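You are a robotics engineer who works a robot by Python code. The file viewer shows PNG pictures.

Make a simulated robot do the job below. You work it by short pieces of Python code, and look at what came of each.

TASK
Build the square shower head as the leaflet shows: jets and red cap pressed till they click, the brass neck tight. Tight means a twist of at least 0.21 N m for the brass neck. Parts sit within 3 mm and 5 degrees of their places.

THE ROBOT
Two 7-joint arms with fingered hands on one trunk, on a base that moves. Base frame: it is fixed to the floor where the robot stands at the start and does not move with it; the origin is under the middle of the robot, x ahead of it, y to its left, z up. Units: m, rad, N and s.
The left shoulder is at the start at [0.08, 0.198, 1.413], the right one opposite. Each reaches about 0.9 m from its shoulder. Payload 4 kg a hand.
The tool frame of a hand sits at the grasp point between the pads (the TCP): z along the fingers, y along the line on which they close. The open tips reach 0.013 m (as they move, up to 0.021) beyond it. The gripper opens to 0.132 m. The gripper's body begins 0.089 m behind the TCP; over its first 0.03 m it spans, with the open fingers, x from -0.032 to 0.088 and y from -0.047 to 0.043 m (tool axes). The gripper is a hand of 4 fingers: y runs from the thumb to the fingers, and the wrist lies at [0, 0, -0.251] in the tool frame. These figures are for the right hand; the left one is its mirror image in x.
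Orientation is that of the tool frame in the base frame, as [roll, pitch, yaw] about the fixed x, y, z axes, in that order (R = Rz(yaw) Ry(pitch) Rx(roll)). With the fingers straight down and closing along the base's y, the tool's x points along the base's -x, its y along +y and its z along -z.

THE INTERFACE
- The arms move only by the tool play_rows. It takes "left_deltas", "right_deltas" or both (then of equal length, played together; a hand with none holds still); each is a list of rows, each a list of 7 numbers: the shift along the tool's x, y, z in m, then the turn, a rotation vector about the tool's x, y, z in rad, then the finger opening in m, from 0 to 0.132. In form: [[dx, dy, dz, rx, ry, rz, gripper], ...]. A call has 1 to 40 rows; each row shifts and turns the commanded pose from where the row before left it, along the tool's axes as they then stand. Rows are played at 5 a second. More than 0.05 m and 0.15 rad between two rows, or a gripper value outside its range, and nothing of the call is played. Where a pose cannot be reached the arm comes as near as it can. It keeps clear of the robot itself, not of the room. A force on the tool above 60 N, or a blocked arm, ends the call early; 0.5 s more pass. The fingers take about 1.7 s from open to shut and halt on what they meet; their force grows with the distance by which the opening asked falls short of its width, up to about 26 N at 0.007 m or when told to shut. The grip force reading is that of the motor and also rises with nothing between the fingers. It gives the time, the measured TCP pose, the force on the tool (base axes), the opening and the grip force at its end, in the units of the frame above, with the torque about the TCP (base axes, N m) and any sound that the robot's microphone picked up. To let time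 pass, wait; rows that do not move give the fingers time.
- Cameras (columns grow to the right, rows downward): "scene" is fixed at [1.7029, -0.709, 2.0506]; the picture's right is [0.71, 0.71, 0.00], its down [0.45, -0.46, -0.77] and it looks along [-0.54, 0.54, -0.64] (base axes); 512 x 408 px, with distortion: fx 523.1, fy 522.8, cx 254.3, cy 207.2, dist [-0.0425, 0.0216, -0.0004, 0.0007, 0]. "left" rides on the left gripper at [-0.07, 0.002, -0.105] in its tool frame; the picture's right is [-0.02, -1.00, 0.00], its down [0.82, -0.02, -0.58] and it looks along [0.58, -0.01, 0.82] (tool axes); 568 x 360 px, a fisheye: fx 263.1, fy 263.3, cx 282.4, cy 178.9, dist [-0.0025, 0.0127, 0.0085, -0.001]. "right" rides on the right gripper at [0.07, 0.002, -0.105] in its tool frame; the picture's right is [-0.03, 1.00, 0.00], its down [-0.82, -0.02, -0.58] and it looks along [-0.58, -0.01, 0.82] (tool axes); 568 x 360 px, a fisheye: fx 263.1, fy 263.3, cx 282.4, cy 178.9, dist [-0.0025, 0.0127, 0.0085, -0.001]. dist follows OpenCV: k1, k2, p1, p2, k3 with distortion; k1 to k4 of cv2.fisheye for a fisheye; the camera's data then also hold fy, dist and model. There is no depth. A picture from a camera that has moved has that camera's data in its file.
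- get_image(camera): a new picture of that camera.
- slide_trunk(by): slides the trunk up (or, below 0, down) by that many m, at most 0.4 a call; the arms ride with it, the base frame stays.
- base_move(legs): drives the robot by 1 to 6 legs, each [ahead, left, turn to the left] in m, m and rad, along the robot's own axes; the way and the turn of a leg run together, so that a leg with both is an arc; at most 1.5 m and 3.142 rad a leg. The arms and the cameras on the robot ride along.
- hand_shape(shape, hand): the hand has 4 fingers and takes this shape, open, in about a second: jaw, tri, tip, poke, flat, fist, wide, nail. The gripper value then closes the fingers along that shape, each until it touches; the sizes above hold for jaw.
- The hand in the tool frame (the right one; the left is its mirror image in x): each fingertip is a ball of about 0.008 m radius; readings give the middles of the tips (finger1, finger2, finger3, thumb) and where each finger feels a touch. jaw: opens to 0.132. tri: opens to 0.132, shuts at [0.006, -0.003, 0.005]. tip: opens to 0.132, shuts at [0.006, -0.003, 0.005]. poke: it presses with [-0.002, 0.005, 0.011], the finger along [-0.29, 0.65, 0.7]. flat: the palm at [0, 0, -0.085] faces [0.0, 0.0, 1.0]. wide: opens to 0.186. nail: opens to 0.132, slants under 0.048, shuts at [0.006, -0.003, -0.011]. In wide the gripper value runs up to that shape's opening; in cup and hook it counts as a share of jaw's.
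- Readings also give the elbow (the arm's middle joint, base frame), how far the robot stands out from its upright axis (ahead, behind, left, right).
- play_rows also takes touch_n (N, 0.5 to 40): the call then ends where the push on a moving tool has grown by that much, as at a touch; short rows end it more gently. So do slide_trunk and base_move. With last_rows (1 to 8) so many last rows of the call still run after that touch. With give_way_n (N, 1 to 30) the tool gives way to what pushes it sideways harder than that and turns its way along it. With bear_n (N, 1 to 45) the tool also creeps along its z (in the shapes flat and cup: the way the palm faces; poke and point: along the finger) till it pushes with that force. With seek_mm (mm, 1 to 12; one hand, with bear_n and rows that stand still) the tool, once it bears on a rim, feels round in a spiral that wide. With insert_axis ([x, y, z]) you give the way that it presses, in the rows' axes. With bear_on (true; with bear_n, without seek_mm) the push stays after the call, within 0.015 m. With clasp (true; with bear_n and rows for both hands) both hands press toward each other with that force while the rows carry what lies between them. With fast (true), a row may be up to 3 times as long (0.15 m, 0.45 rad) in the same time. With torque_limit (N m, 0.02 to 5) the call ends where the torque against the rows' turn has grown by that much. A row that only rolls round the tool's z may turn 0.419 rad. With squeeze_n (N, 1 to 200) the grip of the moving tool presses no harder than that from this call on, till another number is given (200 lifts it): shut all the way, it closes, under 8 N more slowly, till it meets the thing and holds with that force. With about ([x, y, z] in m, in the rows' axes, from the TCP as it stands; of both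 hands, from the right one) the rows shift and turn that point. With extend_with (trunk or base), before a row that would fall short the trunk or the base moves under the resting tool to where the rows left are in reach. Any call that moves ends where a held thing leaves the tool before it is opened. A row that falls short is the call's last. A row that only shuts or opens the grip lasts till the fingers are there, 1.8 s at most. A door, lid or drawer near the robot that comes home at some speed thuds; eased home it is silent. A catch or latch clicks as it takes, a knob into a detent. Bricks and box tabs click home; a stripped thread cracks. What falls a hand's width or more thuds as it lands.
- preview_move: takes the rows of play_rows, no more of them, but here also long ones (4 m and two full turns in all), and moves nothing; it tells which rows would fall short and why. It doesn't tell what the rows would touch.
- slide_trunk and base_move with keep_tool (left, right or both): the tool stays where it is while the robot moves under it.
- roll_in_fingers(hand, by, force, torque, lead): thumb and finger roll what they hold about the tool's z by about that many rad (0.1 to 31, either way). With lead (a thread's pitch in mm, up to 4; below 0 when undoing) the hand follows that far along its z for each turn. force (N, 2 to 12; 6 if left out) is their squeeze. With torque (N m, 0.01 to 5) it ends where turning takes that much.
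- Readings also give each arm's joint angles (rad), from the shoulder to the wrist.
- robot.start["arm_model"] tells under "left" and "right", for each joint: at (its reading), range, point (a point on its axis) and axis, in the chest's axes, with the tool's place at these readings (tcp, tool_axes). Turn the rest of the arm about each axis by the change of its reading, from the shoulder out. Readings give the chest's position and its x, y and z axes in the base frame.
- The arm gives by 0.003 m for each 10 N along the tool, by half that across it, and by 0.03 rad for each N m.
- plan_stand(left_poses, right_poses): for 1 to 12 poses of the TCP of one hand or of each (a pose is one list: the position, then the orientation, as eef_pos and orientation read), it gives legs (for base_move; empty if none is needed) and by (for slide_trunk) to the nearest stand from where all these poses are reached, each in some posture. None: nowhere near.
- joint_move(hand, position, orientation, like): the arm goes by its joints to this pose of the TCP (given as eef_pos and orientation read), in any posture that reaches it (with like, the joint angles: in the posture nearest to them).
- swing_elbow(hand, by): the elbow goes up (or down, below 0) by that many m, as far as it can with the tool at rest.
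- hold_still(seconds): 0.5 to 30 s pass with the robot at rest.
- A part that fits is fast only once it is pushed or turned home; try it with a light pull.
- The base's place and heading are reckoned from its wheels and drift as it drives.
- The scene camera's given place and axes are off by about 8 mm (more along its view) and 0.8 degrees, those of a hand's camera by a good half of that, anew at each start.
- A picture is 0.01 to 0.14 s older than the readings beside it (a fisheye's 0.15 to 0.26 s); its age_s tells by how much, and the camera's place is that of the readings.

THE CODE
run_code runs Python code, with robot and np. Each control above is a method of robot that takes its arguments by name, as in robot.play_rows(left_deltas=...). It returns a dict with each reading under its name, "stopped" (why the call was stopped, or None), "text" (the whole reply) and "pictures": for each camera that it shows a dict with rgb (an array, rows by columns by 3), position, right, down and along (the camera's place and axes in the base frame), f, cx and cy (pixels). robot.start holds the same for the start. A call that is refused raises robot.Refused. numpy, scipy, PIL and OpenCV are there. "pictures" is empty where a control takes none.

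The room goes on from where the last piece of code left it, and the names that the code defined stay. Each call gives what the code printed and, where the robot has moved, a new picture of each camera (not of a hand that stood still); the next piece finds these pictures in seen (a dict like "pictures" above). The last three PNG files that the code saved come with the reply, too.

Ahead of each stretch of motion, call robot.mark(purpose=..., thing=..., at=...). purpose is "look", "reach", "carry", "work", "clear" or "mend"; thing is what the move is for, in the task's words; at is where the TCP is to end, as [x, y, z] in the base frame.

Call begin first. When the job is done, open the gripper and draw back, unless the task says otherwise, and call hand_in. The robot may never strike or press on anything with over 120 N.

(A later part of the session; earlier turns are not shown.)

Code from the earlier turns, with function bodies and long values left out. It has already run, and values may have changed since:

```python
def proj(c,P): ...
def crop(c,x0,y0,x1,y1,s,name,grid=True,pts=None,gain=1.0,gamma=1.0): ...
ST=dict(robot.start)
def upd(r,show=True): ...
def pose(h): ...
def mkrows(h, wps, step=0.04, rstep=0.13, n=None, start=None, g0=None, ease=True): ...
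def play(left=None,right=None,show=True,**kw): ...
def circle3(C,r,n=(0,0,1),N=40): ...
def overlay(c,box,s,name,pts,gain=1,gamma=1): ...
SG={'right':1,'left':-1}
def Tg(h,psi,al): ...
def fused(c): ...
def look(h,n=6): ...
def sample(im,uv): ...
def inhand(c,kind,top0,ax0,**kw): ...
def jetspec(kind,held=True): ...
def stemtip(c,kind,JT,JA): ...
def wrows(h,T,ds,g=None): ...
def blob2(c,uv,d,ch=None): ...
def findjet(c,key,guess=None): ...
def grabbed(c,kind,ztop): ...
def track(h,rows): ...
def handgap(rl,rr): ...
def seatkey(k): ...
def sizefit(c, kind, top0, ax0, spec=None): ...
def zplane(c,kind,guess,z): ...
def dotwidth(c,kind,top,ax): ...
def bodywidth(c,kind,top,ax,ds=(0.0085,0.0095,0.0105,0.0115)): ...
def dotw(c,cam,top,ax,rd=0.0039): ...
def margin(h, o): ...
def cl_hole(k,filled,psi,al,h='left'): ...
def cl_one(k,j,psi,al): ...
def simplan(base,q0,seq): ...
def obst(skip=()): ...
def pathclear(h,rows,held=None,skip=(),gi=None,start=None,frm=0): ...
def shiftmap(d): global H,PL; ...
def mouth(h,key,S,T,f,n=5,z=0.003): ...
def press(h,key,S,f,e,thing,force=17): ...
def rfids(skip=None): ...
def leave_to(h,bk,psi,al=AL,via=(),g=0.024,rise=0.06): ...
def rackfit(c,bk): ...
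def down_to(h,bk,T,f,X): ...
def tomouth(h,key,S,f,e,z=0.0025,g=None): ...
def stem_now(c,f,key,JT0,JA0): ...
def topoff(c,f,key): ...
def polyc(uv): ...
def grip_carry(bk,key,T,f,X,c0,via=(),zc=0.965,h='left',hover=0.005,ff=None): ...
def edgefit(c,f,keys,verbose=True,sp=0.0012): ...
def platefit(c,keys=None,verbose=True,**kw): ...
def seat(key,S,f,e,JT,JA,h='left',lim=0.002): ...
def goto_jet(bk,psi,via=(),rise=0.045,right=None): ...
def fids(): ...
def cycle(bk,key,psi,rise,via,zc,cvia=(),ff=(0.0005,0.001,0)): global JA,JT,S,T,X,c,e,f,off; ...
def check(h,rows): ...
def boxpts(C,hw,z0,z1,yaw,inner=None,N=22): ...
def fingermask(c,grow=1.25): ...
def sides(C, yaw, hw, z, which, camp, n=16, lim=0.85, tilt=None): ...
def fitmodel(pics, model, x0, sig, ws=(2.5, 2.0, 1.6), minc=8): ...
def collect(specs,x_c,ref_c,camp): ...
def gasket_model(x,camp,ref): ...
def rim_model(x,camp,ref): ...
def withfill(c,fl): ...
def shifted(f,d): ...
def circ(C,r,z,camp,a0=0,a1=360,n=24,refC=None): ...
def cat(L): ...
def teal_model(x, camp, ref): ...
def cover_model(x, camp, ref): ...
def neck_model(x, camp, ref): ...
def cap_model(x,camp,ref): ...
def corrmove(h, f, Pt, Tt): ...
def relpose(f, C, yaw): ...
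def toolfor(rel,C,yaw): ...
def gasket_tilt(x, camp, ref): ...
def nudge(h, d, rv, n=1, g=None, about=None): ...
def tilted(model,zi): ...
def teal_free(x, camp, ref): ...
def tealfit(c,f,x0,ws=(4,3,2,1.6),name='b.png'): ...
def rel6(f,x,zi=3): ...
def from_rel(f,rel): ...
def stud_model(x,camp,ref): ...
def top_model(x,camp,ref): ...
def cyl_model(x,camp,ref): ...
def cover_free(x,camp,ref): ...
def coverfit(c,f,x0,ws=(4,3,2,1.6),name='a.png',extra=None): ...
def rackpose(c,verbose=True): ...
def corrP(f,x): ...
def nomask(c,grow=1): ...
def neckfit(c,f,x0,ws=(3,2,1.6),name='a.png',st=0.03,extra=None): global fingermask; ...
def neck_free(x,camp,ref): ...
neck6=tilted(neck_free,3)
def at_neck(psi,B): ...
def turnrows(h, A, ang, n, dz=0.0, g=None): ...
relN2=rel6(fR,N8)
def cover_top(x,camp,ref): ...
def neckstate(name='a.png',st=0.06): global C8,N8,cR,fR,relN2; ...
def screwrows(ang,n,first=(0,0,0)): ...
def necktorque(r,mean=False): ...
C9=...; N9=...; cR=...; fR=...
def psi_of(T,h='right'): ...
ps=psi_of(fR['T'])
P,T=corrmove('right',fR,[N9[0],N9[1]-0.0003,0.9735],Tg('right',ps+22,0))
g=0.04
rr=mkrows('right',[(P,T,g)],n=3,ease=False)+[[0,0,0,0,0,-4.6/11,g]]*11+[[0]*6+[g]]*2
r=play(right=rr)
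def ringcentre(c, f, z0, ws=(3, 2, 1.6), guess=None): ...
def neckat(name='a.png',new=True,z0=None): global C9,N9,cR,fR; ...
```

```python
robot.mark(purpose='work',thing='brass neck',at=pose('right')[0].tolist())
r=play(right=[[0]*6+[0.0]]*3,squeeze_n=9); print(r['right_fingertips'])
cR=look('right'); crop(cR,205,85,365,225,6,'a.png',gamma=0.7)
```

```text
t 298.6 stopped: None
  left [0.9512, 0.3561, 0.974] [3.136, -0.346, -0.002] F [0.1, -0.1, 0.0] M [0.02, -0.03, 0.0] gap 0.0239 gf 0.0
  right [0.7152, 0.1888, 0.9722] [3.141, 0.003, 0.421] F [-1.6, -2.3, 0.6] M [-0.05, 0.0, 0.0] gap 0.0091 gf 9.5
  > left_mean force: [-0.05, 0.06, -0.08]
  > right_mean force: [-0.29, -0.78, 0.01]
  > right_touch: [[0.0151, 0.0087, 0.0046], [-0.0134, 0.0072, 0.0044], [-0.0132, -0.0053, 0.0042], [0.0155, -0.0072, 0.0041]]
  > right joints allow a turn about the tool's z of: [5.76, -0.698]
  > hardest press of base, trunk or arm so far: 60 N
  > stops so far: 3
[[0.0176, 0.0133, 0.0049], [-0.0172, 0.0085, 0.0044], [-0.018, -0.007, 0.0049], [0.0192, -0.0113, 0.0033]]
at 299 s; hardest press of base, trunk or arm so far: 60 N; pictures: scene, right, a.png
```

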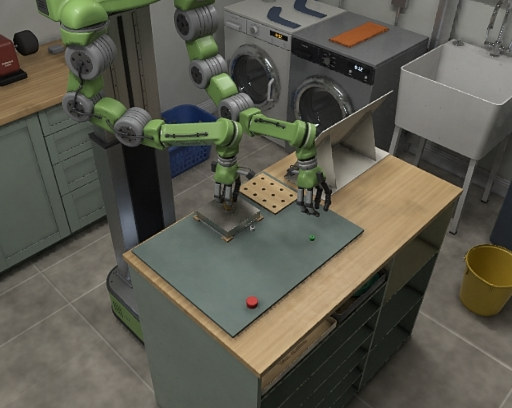

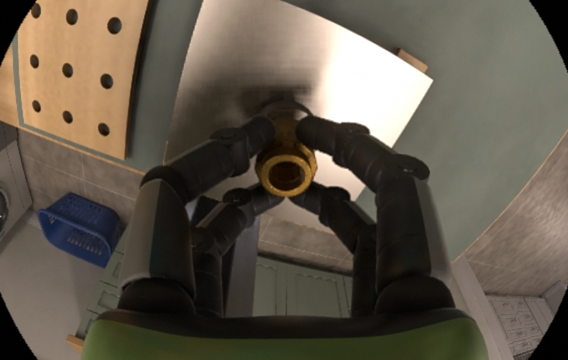

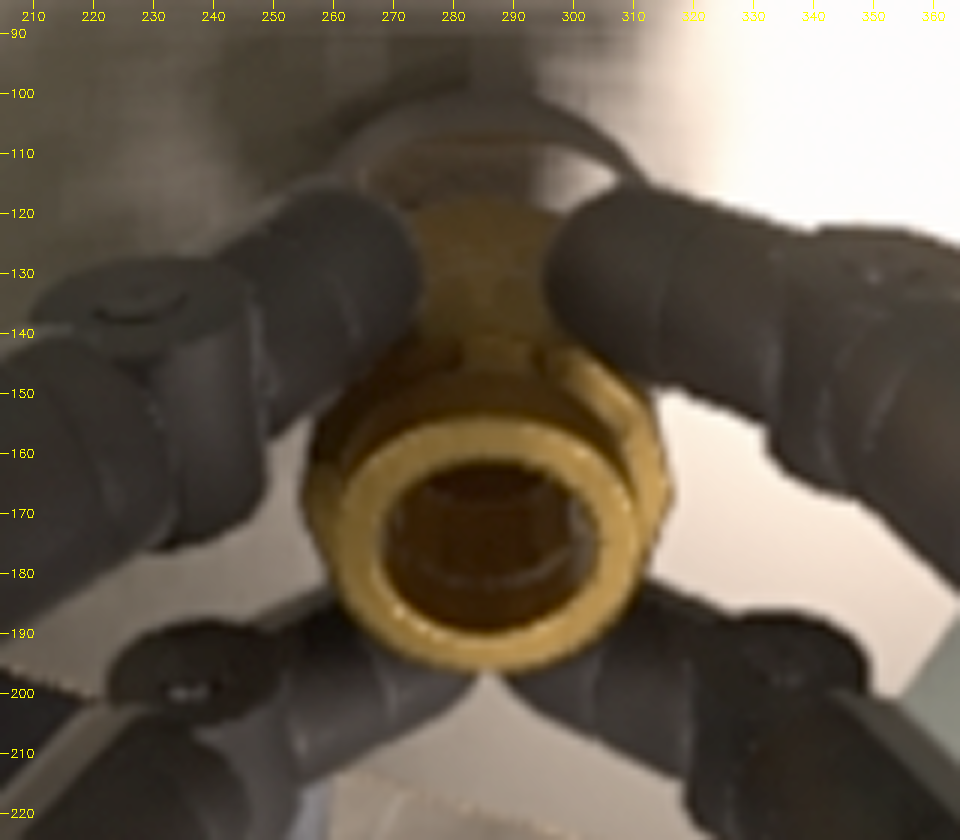

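```python
z0=pose('right')[0][2]; y0=ST['right_orientation'][2]
rr=[[0,0,0,0,0,0.36,0.0]]*15
r=play(right=rr,bear_n=2,torque_limit=0.12); print(r['right_joint angles'],'dz',pose('right')[0][2]-z0,r['right_fingertips'])
cR=look('right'); crop(cR,205,85,365,225,6,'a.png',gamma=0.7)
```

```text
t 302.1 stopped: None
  left [0.9489, 0.3548, 0.975] [3.136, -0.346, -0.004] F [-0.3, 0.1, 0.6] M [-0.02, -0.01, -0.04] gap 0.0239 gf 0.0
  right [0.7139, 0.1888, 0.9692] [-3.137, 0.001, 1.299] F [-3.0, -4.6, 1.5] M [-0.04, 0.0, 0.01] gap 0.0094 gf 9.2
  > right_touch: [[0.0152, 0.0088, 0.004], [-0.0124, 0.0049, 0.0044], [-0.0134, -0.0052, 0.0064], [0.0154, -0.0073, 0.0041]]
  > right joints allow a turn about the tool's z of: [0.349, -6.109]
  > hardest press of base, trunk or arm so far: 60 N
  > stops so far: 3
[-0.504, 0.106, 0.335, 1.621, 1.833, 2.878, 2.601] dz -0.0030000000000000027 [[0.0178, 0.0126, 0.0033], [-0.0185, 0.0074, 0.0034], [-0.018, -0.0057, 0.0039], [0.0192, -0.0129, 0.0043]]
at 302 s; hardest press of base, trunk or arm so far: 60 N; pictures: scene, right, a.png
```

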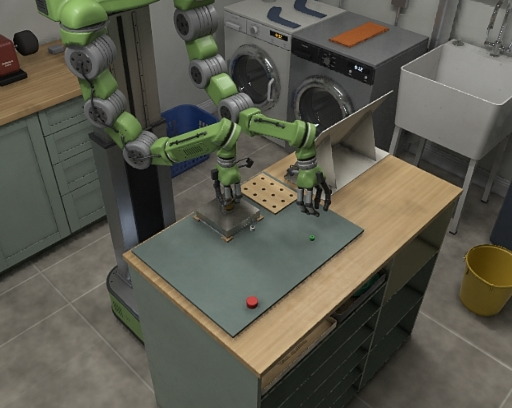

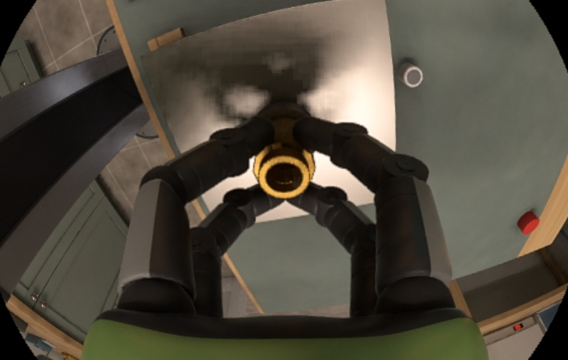

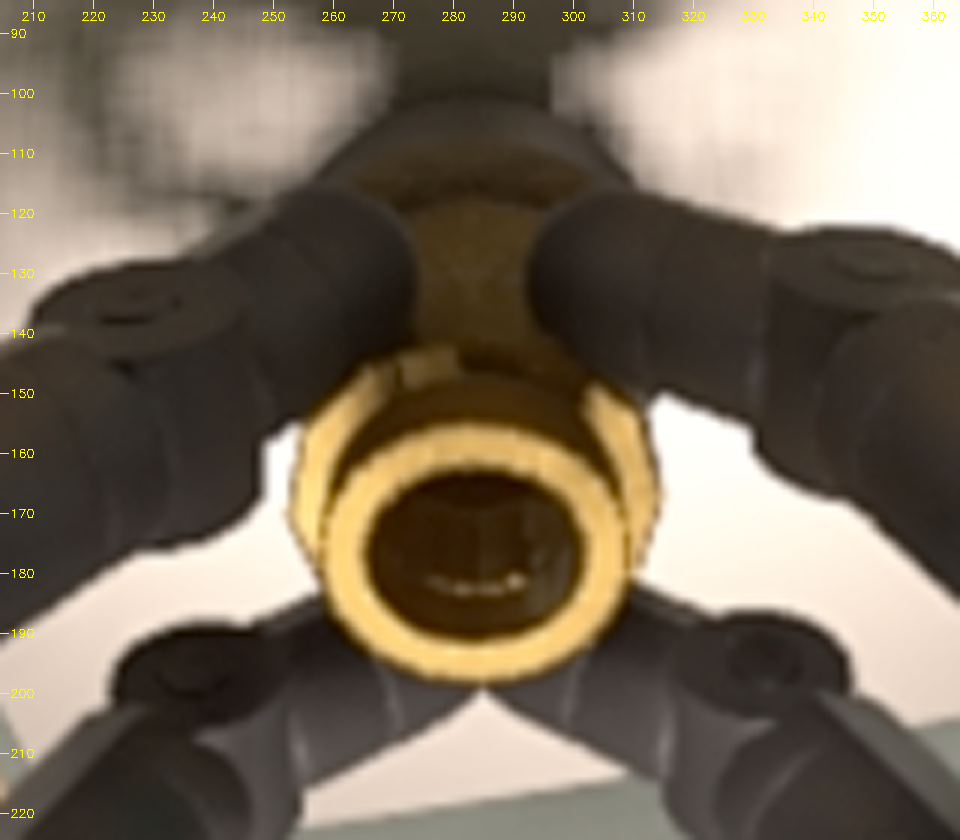

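```python
def neckat(name='a.png',new=True,z0=None):
    global cR,fR,N9,C9
    if new: cR=look('right')
    fR=fused(cR)
    best=None
    for c0 in ([0.7152,0.1868],[0.7155,0.1895],[0.7135,0.188],[0.7175,0.188]):
        import io,contextlib
        with contextlib.redirect_stdout(io.StringIO()) as s: x=fitmodel([(cR,fR)],cover_top,np.array([*c0,0.005,0.9285]),[0.003,0.003,0.02,0.002],ws=(4,3,2,1.6))
        t=s.getvalue(); med=float(t.split('med ')[1].split()[0]); n=int(t.split('[')[1].split(']')[0]); sc=med-n*0.005
        if best is None or sc<best[0]: best=(sc,x,t)
    C9=best[1]; print(best[2].strip())
    z0=z0 or N9[3]; c0=ringcentre(cR,fR,z0,guess=C9[:2])
    N9=neckfit(cR,fR,[c0[0],c0[1],0,z0,0,0],ws=(2.5,2,1.6),st=0.003,name=None); rel=rel6(fR,N9)
    ray=N9[[0,1,3]]-fR['position']; t=(C9[:2]-fR['position'][:2])@ray[:2]/(ray[:2]@ray[:2]); zc=fR['position'][2]+t*ray[2]
    e=fR['T'].T@(np.r_[C9[:2],fR['P'][2]-0.005]-fR['P'])
    print('neck top in tool',(rel[0]*1000).round(1),'| cover centre in tool',(e*1000).round(1),'| top over cover',round((N9[3]-C9[3])*1000,1),'if concentric',round((zc-C9[3])*1000,1),'scale',round(t,3),'P',fR['P'].round(4))
    u,v=proj(fR,[N9[0],N9[1],N9[3]-0.02])[0].astype(int)
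    overlay(cR,(u-75,v-70,u+75,v+70),6,name,proj(fR,np.vstack([neck6(N9,fR['position'],N9)[0],cover_top(C9,fR['position'],C9)[0]])),gamma=0.7); return e
def openwait(h,g):
    for i in range(3):
        r=play(**{h:[[0]*6+[g]]*(3 if i==0 else 1)},show=False)
        if r[h+'_finger_gap']>g-0.006: return True
    print('not open',r[h+'_finger_gap']); return False
if openwait('right',0.04):
    P,T=pose('right'); rr=wrows('right',T,[(0.0,-0.0005,0.0)],0.04)[:0]+[[0,0,0,0,0,-5.4/13,0.04]]*13+[[0]*6+[0.04]]*2
    r=play(right=rr); print(r['right_joint angles'])
    e=neckat(z0=0.983)
```

```text
t 307.3 stopped: None
  left [0.9503, 0.3554, 0.9737] [3.135, -0.346, -0.001] F [0.0, 0.4, 0.5] M [-0.01, -0.02, 0.0] gap 0.0239 gf 0.0
  right [0.716, 0.1899, 0.9692] [3.139, 0.003, 0.43] F [0.0, 1.0, 0.0] M [0.02, 0.03, 0.01] gap 0.0394 gf 0.1
  > left_mean force: [0.0, 0.58, -0.28]
  > right_mean force: [-0.04, -0.3, 0.24]
  > right joints allow a turn about the tool's z of: [5.76, -0.698]
  > hardest press of base, trunk or arm so far: 60 N
  > stops so far: 3
[-0.508, -0.323, 1.271, 0.862, 2.309, 2.281, -2.327]
pts [59] med 0.15 x [0.7138 0.1896 0.0473 0.9276] sd [0.1 0.1 2.  0.2]
pts [87] med 0.28 x [ 7.166e-01  1.911e-01  0.000e+00  9.834e-01 -3.000e-04  6.700e-03] sd [ 0.2  0.1 10.   0.3  2.6  4. ]
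neck top in tool [  1.5  -0.4 -14.1] | cover centre in tool [-1.6 -0.3  5. ] | top over cover 55.8 if concentric 51.4 scale 1.044 P [0.7154 0.19   0.9692]
at 307 s; hardest press of base, trunk or arm so far: 60 N; pictures: scene, right, a.png
```

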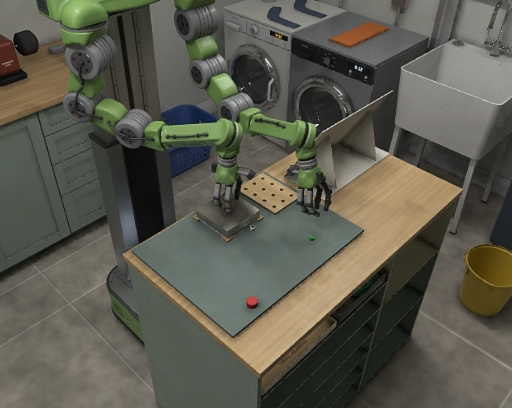

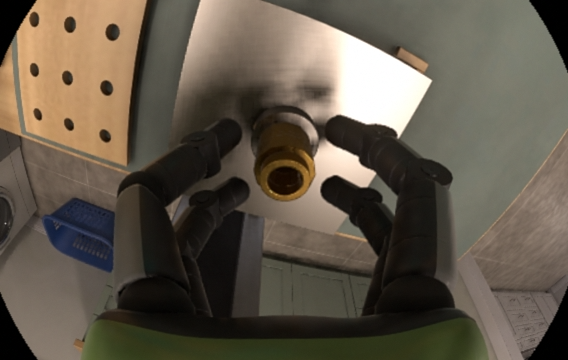

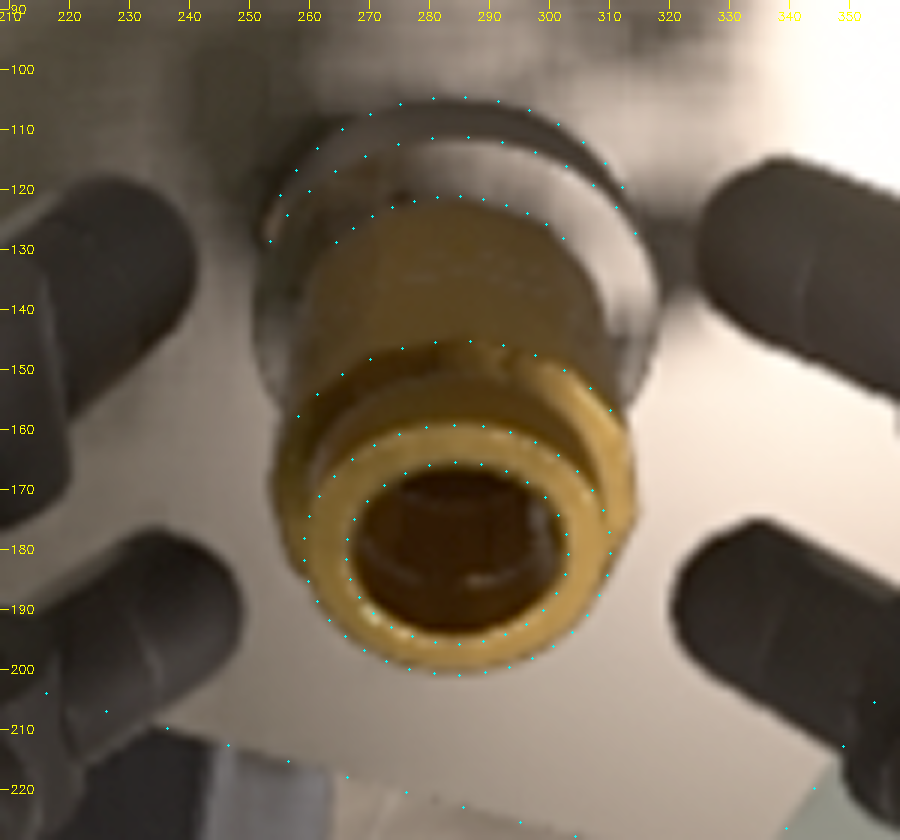

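```python
robot.mark(purpose='work',thing='brass neck',at=pose('right')[0].tolist())
r=play(right=[[0]*6+[0.0]]*3,squeeze_n=8,show=False); print(r.get('right_touch'),r['right_grip_force'],r['right_contact_force'])
z0=pose('right')[0][2]; y0=ST['right_orientation'][2]
rr=[[0,0,0,0,0,0.15,0.0]]*36
r=play(right=rr,bear_n=2,torque_limit=0.09); print(r['right_joint angles'],'dz',pose('right')[0][2]-z0,'turned',(y0-ST['right_orientation'][2])%(2*np.pi))
cR=look('right'); crop(cR,205,85,365,225,6,'a.png',gamma=0.7)
```

```text
[[0.0134, 0.0044, 0.0048], [-0.0136, 0.0095, 0.0047], [-0.0146, -0.0103, 0.0046], [0.0139, -0.0062, 0.0058]] 5.7 [3.4, 1.6, -0.6]
t 317.1 stopped: None
  left [0.9504, 0.3554, 0.9736] [3.135, -0.346, -0.001] F [-0.1, 0.4, -0.4] M [0.0, 0.03, 0.0] gap 0.0239 gf 0.0
  right [0.7162, 0.1896, 0.967] [-3.14, 0.0, 1.305] F [0.4, 0.5, 2.0] M [0.0, -0.03, 0.04] gap 0.0062 gf 8.3
  > right_touch: [[0.0148, 0.0033, 0.0054], [-0.014, 0.0087, 0.0056], [-0.0152, -0.0089, 0.0046], -]
  > right joints allow a turn about the tool's z of: [0.349, -6.109]
  > hardest press of base, trunk or arm so far: 60 N
  > stops so far: 3
[-0.506, 0.148, 0.248, 1.672, 1.822, 2.885, 2.592] dz -0.0019000000000000128 turned 5.401185307179587
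at 317 s; hardest press of base, trunk or arm so far: 60 N; pictures: scene, right, a.png
```

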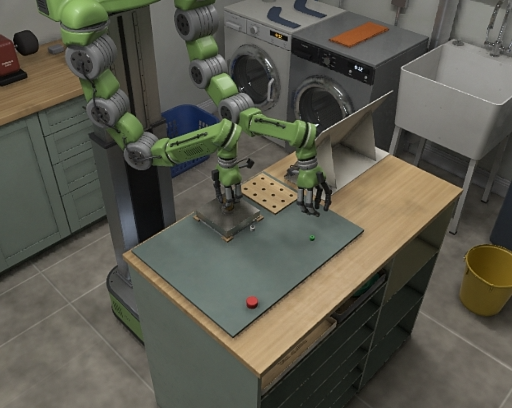

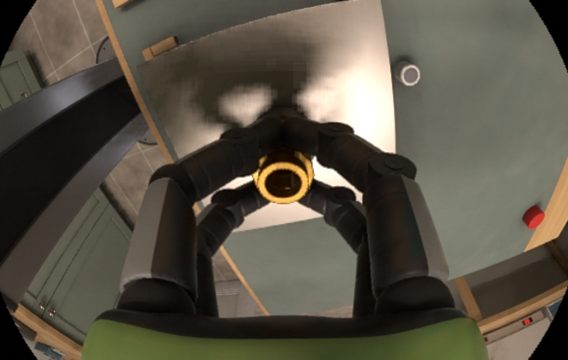

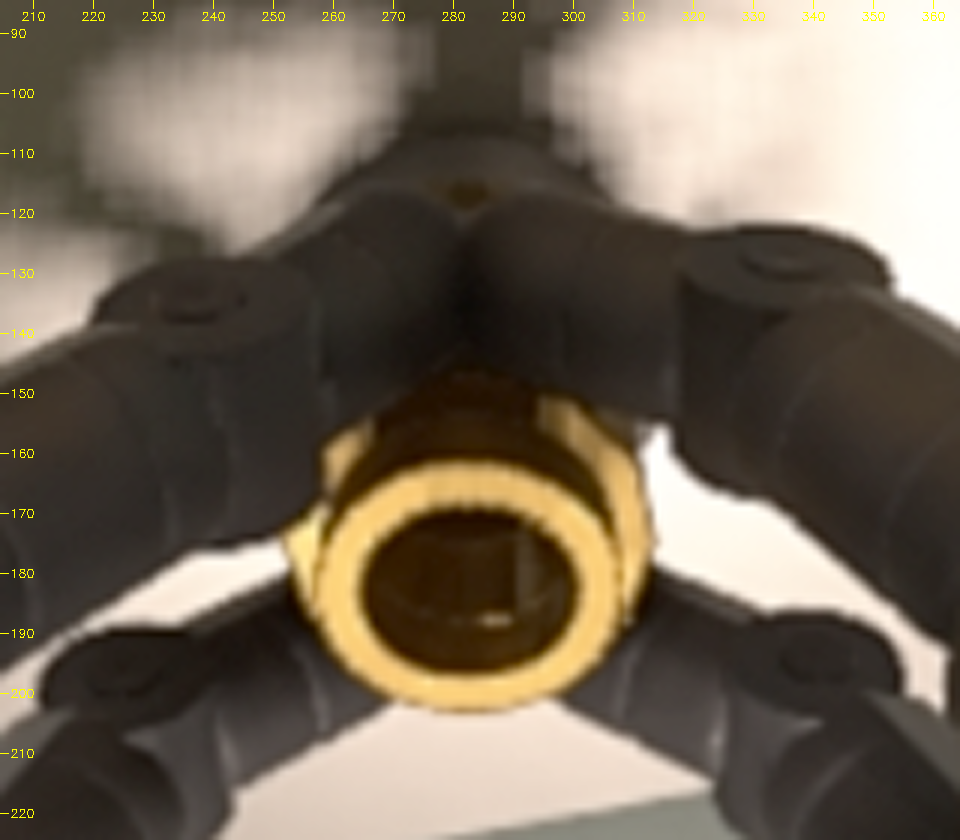

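```python
if openwait('right',0.04):
    e=neckat(z0=0.9815)
    crop(cR,235,90,335,160,12,'b.png',gamma=0.55)
```

```text
pts [61] med 0.17 x [ 0.713   0.1884 -0.0055  0.9282] sd [0.1 0.1 2.  0.2]
code158:8: RuntimeWarning: invalid value encountered in log
  ya=np.log(a[:,0]+8); yb=np.log(b[:,0]+8); s=np.minimum(ya-yb,0.8).mean()+0.5*np.minimum(np.log((a[:,0]+5)/(a[:,2]+5)),0.7).mean()
pts [86] med 0.25 x [ 7.143e-01  1.908e-01  0.000e+00  9.817e-01 -6.300e-03 -3.000e-04] sd [ 0.1  0.2 10.   0.4  3.7  2.7]
neck top in tool [  1.1  -0.6 -16.1] | cover centre in tool [-1.5 -1.2  5. ] | top over cover 53.5 if concentric 50.0 scale 1.036 P [0.7146 0.1896 0.9655]
at 319 s; hardest press of base, trunk or arm so far: 60 N; pictures: scene, right, a.png, b.png
```

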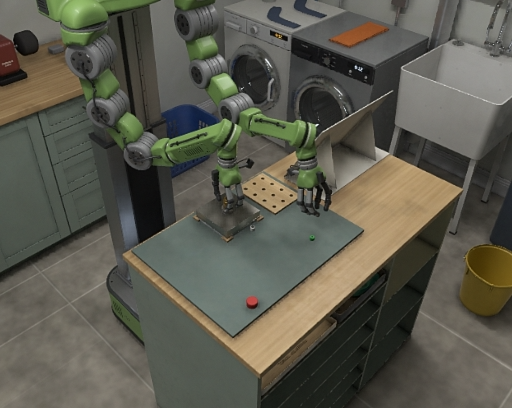

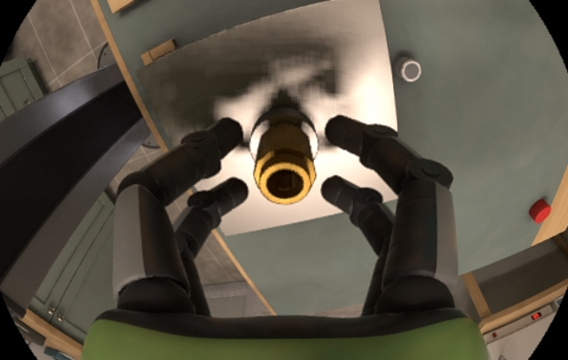

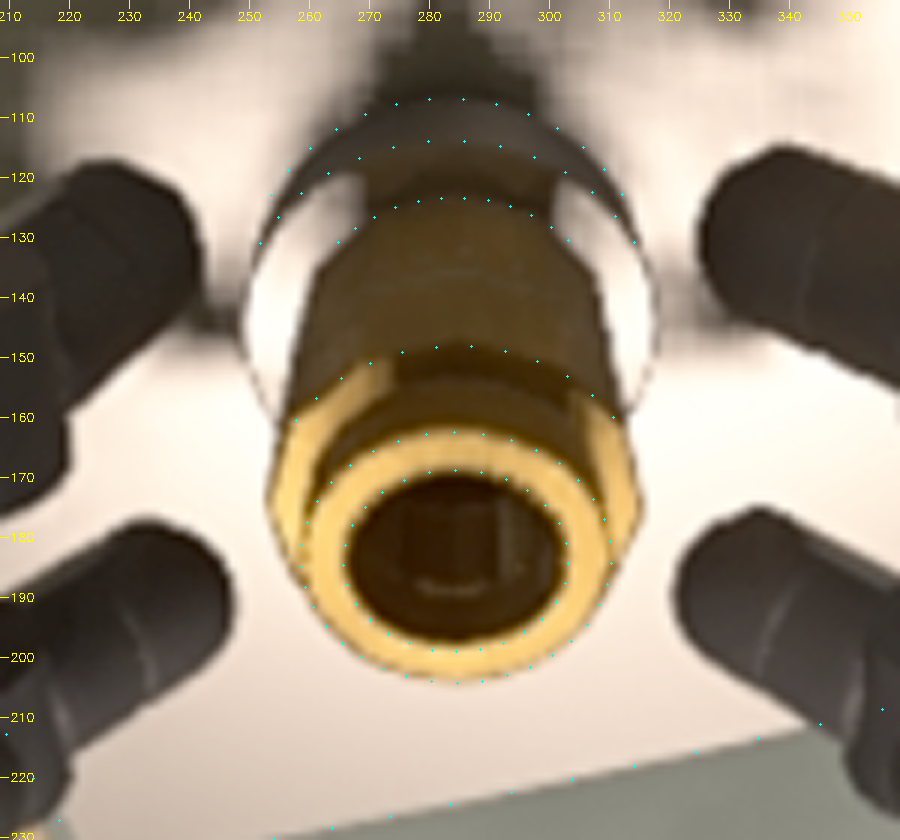

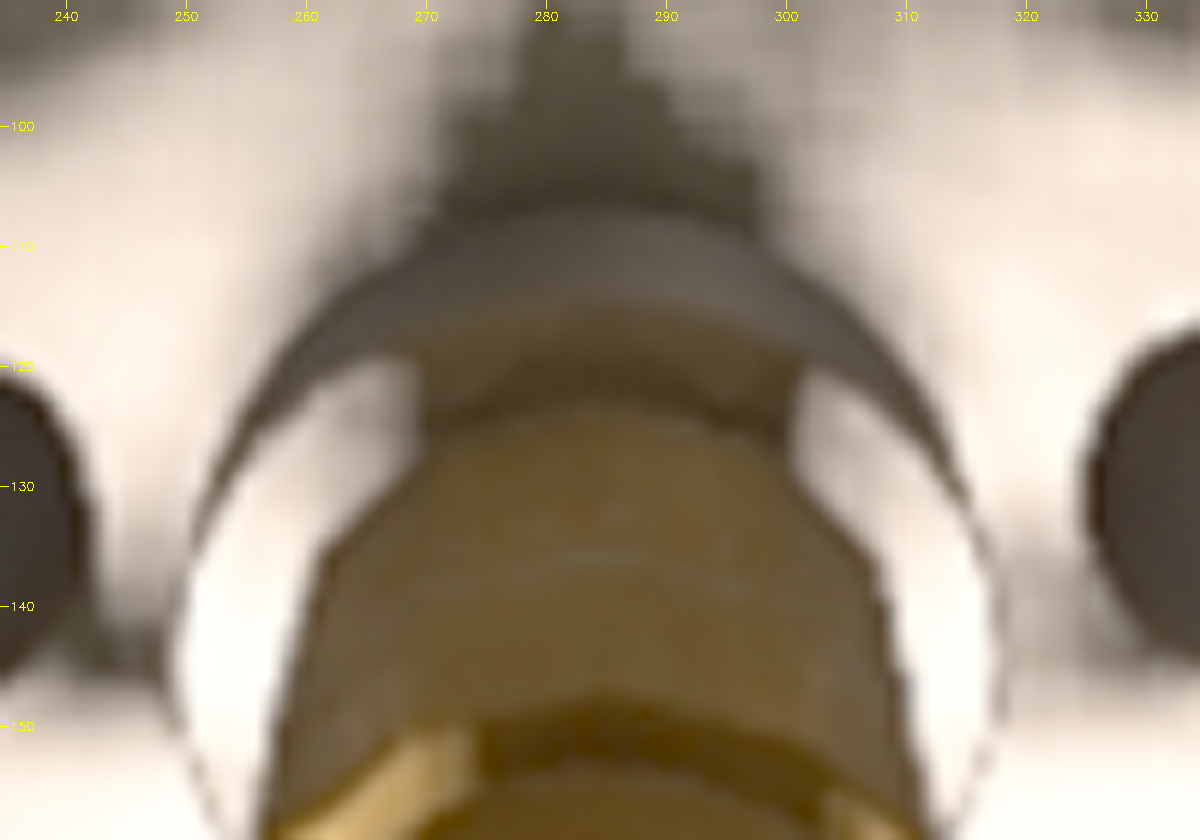

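```python
def stroke(back=5.4,sq=8,step=0.15,lim=0.09,shift=None,fwd=None):
    n=int(np.ceil(back/0.418)); rr=[[0,0,0,0,0,-back/n,0.04]]*n
    if shift is not None: rr=rr+[[*map(float,shift),0,0,0,0.04]]
    r=play(right=rr+[[0]*6+[0.04]]*1+[[0]*6+[0.0]]*3,squeeze_n=sq,show=False); print('gripped',r['stopped'],r.get('right_touch'),r['right_grip_force'],r['right_contact_force'],r['right_eef_pos'])
    z0=pose('right')[0][2]; y0=ST['right_orientation'][2]
    r=play(right=[[0,0,0,0,0,step,0.0]]*int(round((fwd or back)/step)),bear_n=2,torque_limit=lim); print(r['right_joint angles'],'dz',pose('right')[0][2]-z0,'turned',(y0-ST['right_orientation'][2])%(2*np.pi)); return r
robot.mark(purpose='work',thing='brass neck',at=pose('right')[0].tolist())
r=stroke(shift=(-0.0007,0,-0.001))
cR=look('right'); crop(cR,205,85,365,225,6,'a.png',gamma=0.7)
```

```text
gripped None [[0.0139, 0.0077, 0.0084], [-0.0145, 0.0095, 0.0042], [-0.0139, -0.0081, 0.0062], [0.0138, -0.0044, 0.0031]] 6.4 [1.0, -1.3, -0.9] [0.7151, 0.1884, 0.9668]
t 331.5 stopped: None
  left [0.9503, 0.355, 0.9738] [3.135, -0.346, -0.001] F [0.6, -0.4, 0.2] M [-0.03, 0.01, 0.0] gap 0.0239 gf 0.1
  right [0.7157, 0.1896, 0.9669] [-3.14, 0.001, 1.308] F [-0.1, -0.8, 2.4] M [0.03, -0.12, 0.03] gap 0.0056 gf 7.4
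  > right_touch: [[0.0142, 0.0071, 0.0087], [-0.0147, 0.0078, 0.0036], [-0.0145, -0.0081, 0.0051], [0.0148, -0.0045, 0.0043]]
  > right joints allow a turn about the tool's z of: [0.349, -6.109]
  > hardest press of base, trunk or arm so far: 60 N
  > stops so far: 3
[-0.508, 0.15, 0.241, 1.676, 1.829, 2.88, 2.592] dz 9.999999999998899e-05 turned 5.401185307179587
at 331 s; hardest press of base, trunk or arm so far: 60 N; pictures: scene, right, a.png
```

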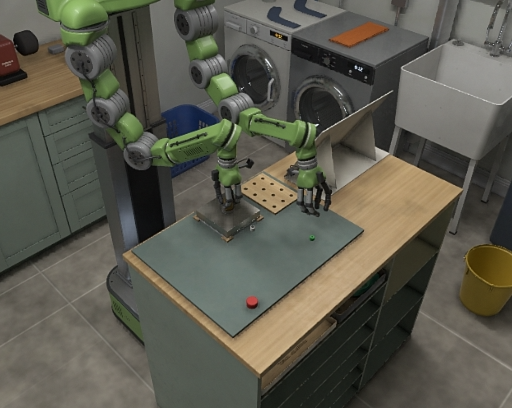

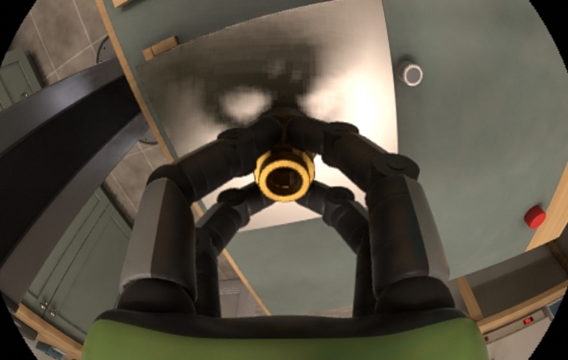

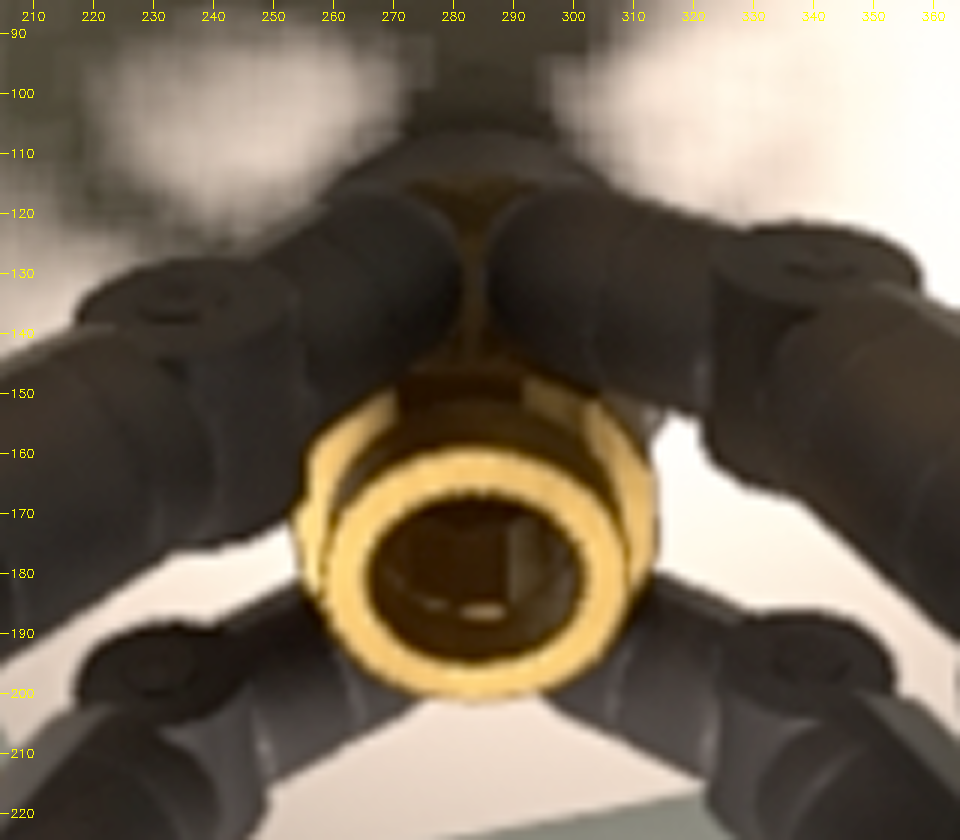

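```python
import warnings; warnings.filterwarnings('ignore')
if openwait('right',0.04):
    e=neckat(z0=0.980)
    crop(cR,235,90,335,160,12,'b.png',gamma=0.55)
```

```text
pts [60] med 0.21 x [0.7134 0.1891 0.0042 0.9283] sd [0.1 0.1 2.1 0.2]
pts [87] med 0.3 x [ 7.146e-01  1.917e-01 -0.000e+00  9.805e-01 -3.000e-03 -7.000e-04] sd [ 0.1  0.2 10.   0.3  4.   2.9]
neck top in tool [  1.8  -1.  -15.6] | cover centre in tool [-1.  -1.4  5. ] | top over cover 52.2 if concentric 48.3 scale 1.039 P [0.7151 0.1897 0.9649]
at 333 s; hardest press of base, trunk or arm so far: 60 N; pictures: scene, right, a.png, b.png
```

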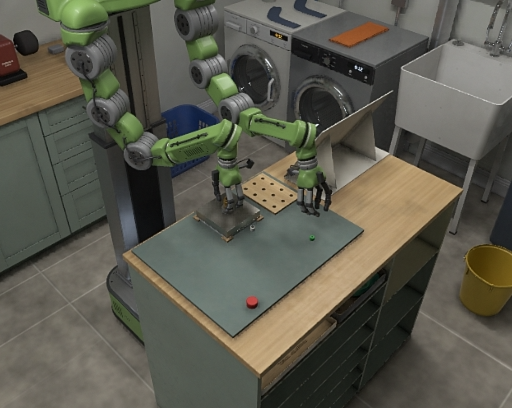

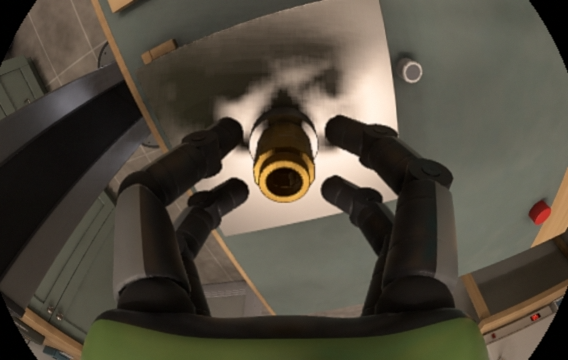

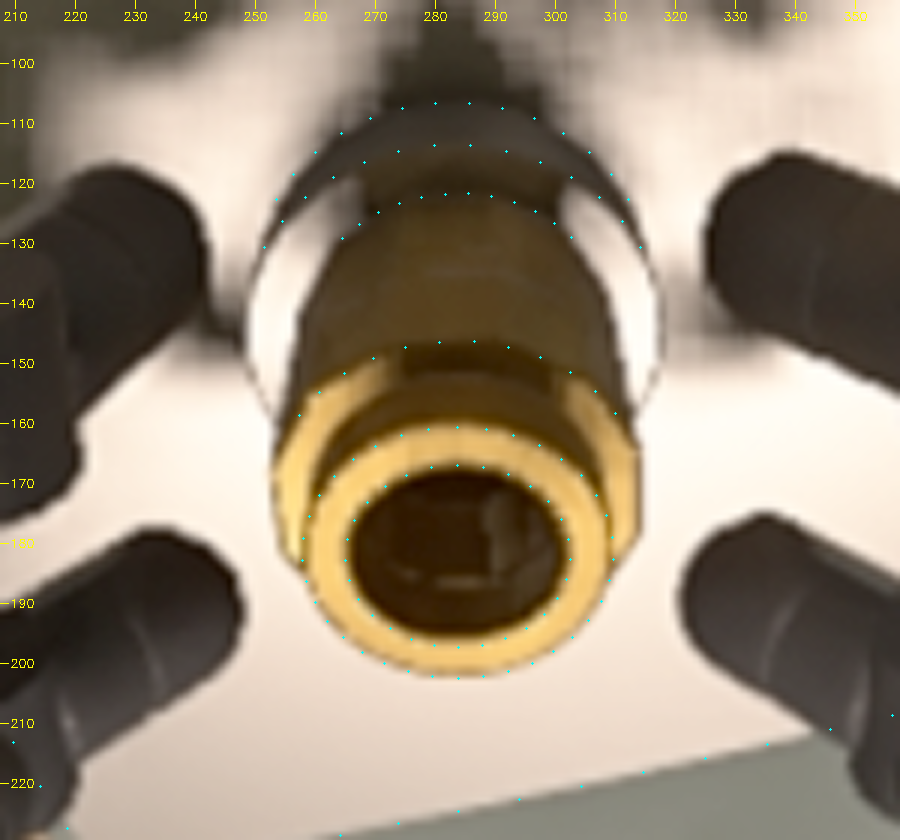

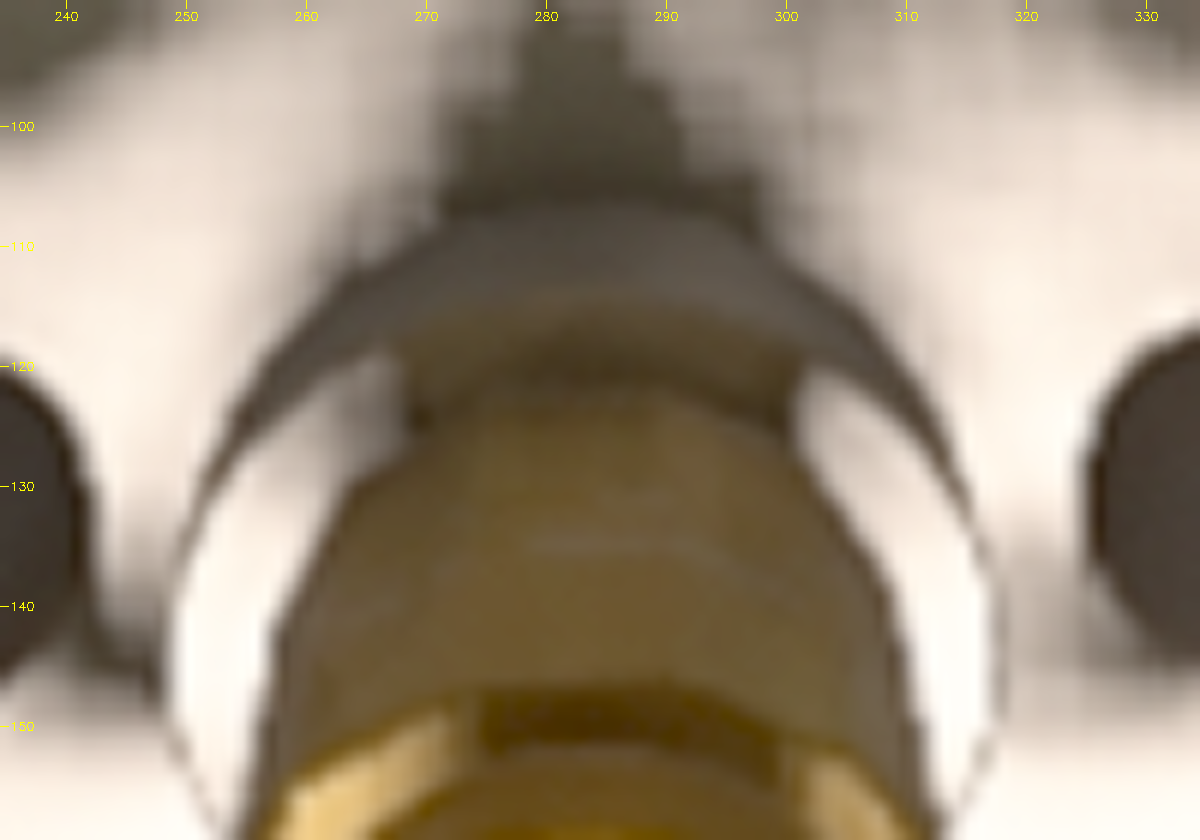

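```python
robot.mark(purpose='work',thing='brass neck',at=pose('right')[0].tolist())
r=stroke(step=0.2)
cR=look('right'); crop(cR,205,85,365,225,6,'a.png',gamma=0.7)
```

```text
gripped None [[0.0135, 0.0075, 0.0055], [-0.0134, 0.0091, 0.0051], [-0.0134, -0.0067, 0.0039], [0.0142, -0.0068, 0.0053]] 5.6 [0.2, -0.1, -0.6] [0.7154, 0.1887, 0.965]
t 343.2 stopped: stopped in row 24 (right hand): the torque grew by the amount asked; the commanded pose is now the measured one
  left [0.9507, 0.3554, 0.9735] [3.135, -0.346, -0.001] F [-0.6, 0.3, -0.1] M [0.04, 0.01, -0.01] gap 0.0239 gf 0.1
  right [0.7172, 0.1896, 0.963] [-3.14, 0.002, 2.361] F [-0.2, -0.1, 0.6] M [-0.03, -0.11, -0.12] gap 0.0075 gf 8.0
  > right_touch: [[0.0139, 0.0074, 0.0042], [-0.014, 0.0058, 0.0089], [-0.0135, -0.0075, 0.0041], [0.016, -0.0052, 0.0035]]
  > right joints allow a turn about the tool's z of: [1.396, -5.061]
  > hardest press of base, trunk or arm so far: 60 N
  > stops so far: 3
  > stopped in row 24 (right hand): the torque grew by the amount asked; the commanded pose is now the measured one
[-0.506, 0.061, 0.414, 1.56, 1.939, 2.756, 1.653] dz -0.0020000000000000018 turned 4.351185307179586
at 343 s; hardest press of base, trunk or arm so far: 60 N; pictures: scene, right, a.png
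```

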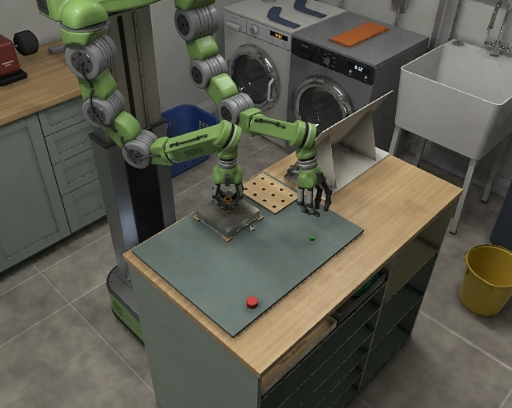

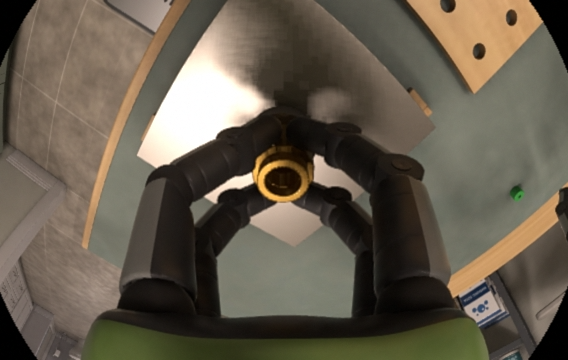

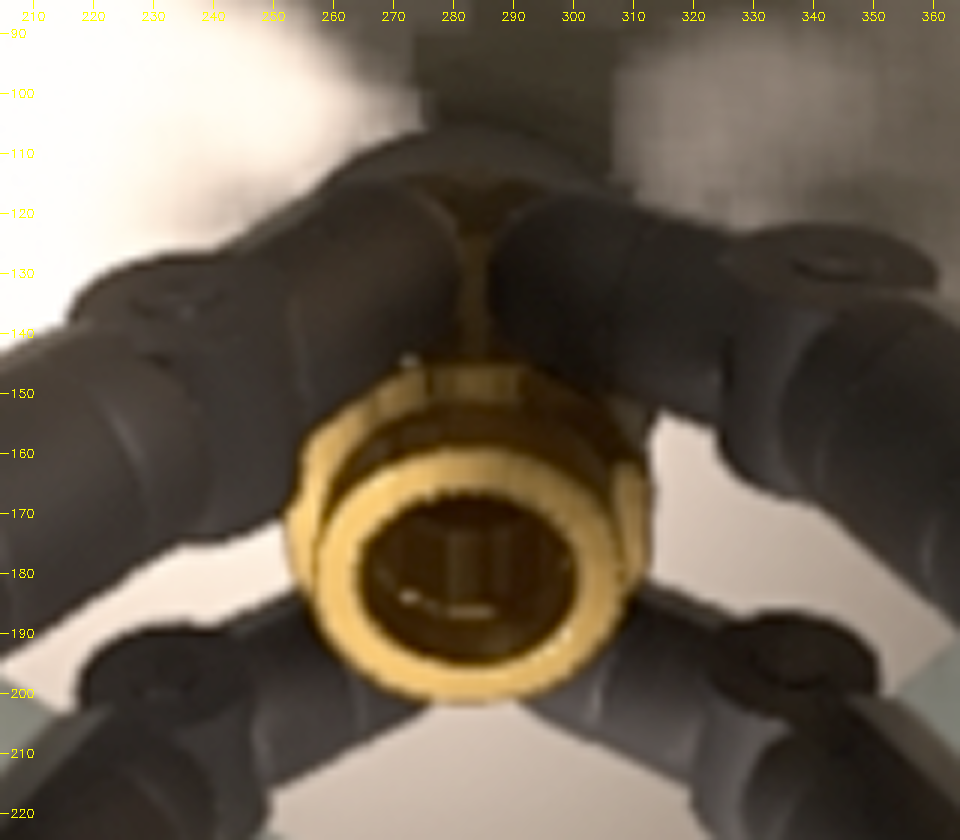

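```python
robot.mark(purpose='work',thing='brass neck',at=pose('right')[0].tolist())
y0=ST['right_orientation'][2]
for i in range(4):
    r=play(right=[[0,0,0,0,0,0.02,0.0]]*3,squeeze_n=15,show=False,torque_limit=0.25)
    print(i,r['stopped'],'turned',round(y0-r['right_orientation'][2],3),'M',r['right_moment'],'F',r['right_contact_force'],'gf',r['right_grip_force'],r.get('heard'))
    if r['right_moment'][2]>0.15 or r['stopped']: break
print(r.get('right_touch'))
cR=look('right'); crop(cR,205,85,365,225,6,'a.png',gamma=0.7)
```

```text
0 None turned 0.057 M [-0.04, -0.18, 0.1] F [1.1, -1.8, 2.6] gf 15.2 None
1 None turned 0.114 M [-0.13, -0.16, 0.35] F [0.3, -0.8, 0.6] gf 15.6 None
[[0.0145, 0.006, 0.0084], [-0.0143, 0.0063, 0.0076], [-0.015, -0.0068, 0.0095], [0.0159, -0.0051, 0.0041]]
at 345 s; hardest press of base, trunk or arm so far: 60 N; pictures: scene, right, a.png
```

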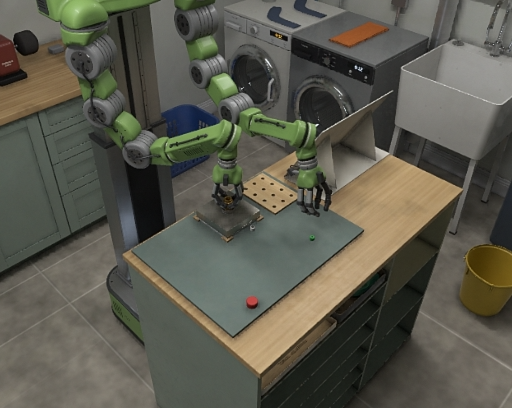

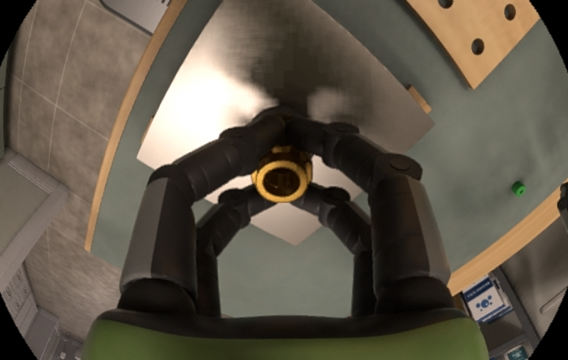

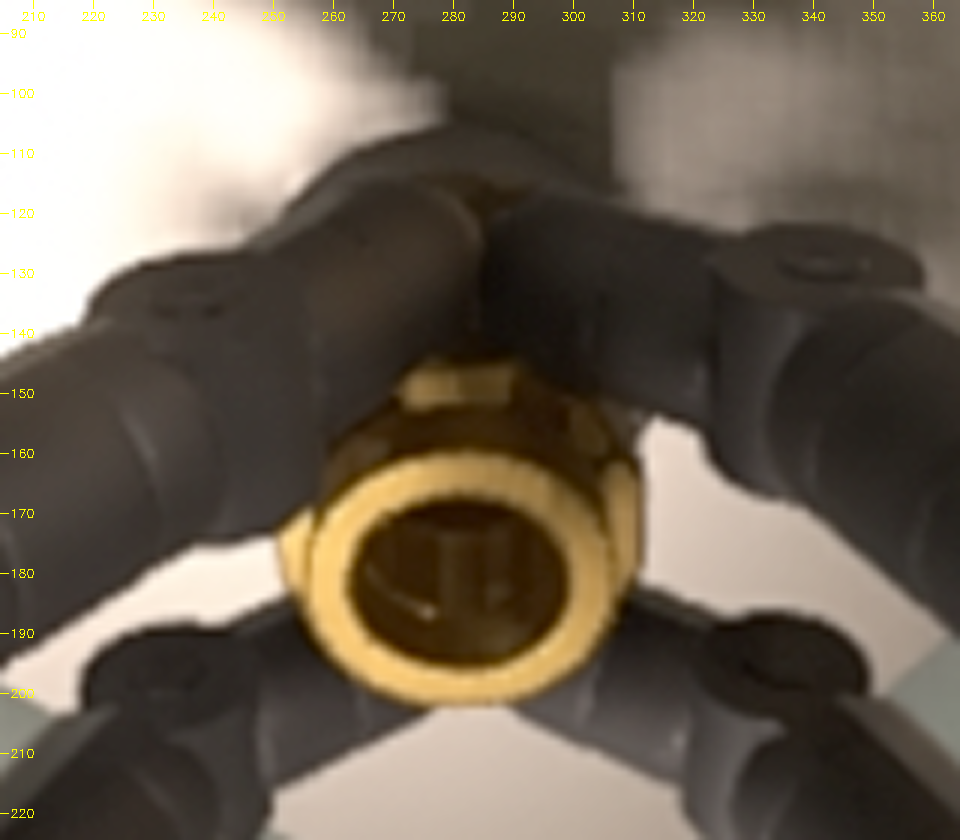

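```python
r=upd(robot.hold_still(seconds=0.6))
robot.mark(purpose='clear',thing='brass neck',at=pose('right')[0].tolist())
if openwait('right',0.04):
    print(ST['right_moment'],ST['right_contact_force'])
    e=neckat(z0=0.979)
    crop(cR,235,90,335,160,12,'b.png',gamma=0.55)
```

```text
t 345.8 stopped: None
  left [0.9503, 0.3555, 0.9737] [3.135, -0.346, -0.001] F [-0.1, 0.1, -0.7] M [0.05, 0.01, -0.04] gap 0.0239 gf 0.0
  right [0.7172, 0.19, 0.963] [3.14, 0.008, 2.248] F [-0.3, 0.6, -0.1] M [-0.22, -0.15, 0.3] gap 0.0071 gf 14.7
  > left_mean force: [-0.26, -0.12, -0.32]
  > right_mean force: [0.15, -0.04, -0.2]
  > right_touch: [[0.0135, 0.0062, 0.0078], [-0.0141, 0.0058, 0.0079], [-0.0136, -0.0069, 0.0088], [0.016, -0.0051, 0.0034]]
  > hardest press of base, trunk or arm so far: 60 N
  > stops so far: 3
[0.0, -0.02, 0.03] [-0.1, 0.3, 0.1]
pts [57] med 0.16 x [0.7136 0.189  0.0013 0.9286] sd [0.1 0.1 2.  0.2]
pts [83] med 0.32 x [ 0.7123  0.1916 -0.      0.9807  0.0013  0.0012] sd [ 0.1  0.2 10.   0.3  3.2  3.3]
neck top in tool [  3.4  -2.4 -17.3] | cover centre in tool [ 0.5 -3.   5. ] | top over cover 52.1 if concentric 48.2 scale 1.041 P [0.7162 0.1904 0.9634]
at 347 s; hardest press of base, trunk or arm so far: 60 N; pictures: scene, right, a.png, b.png
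```

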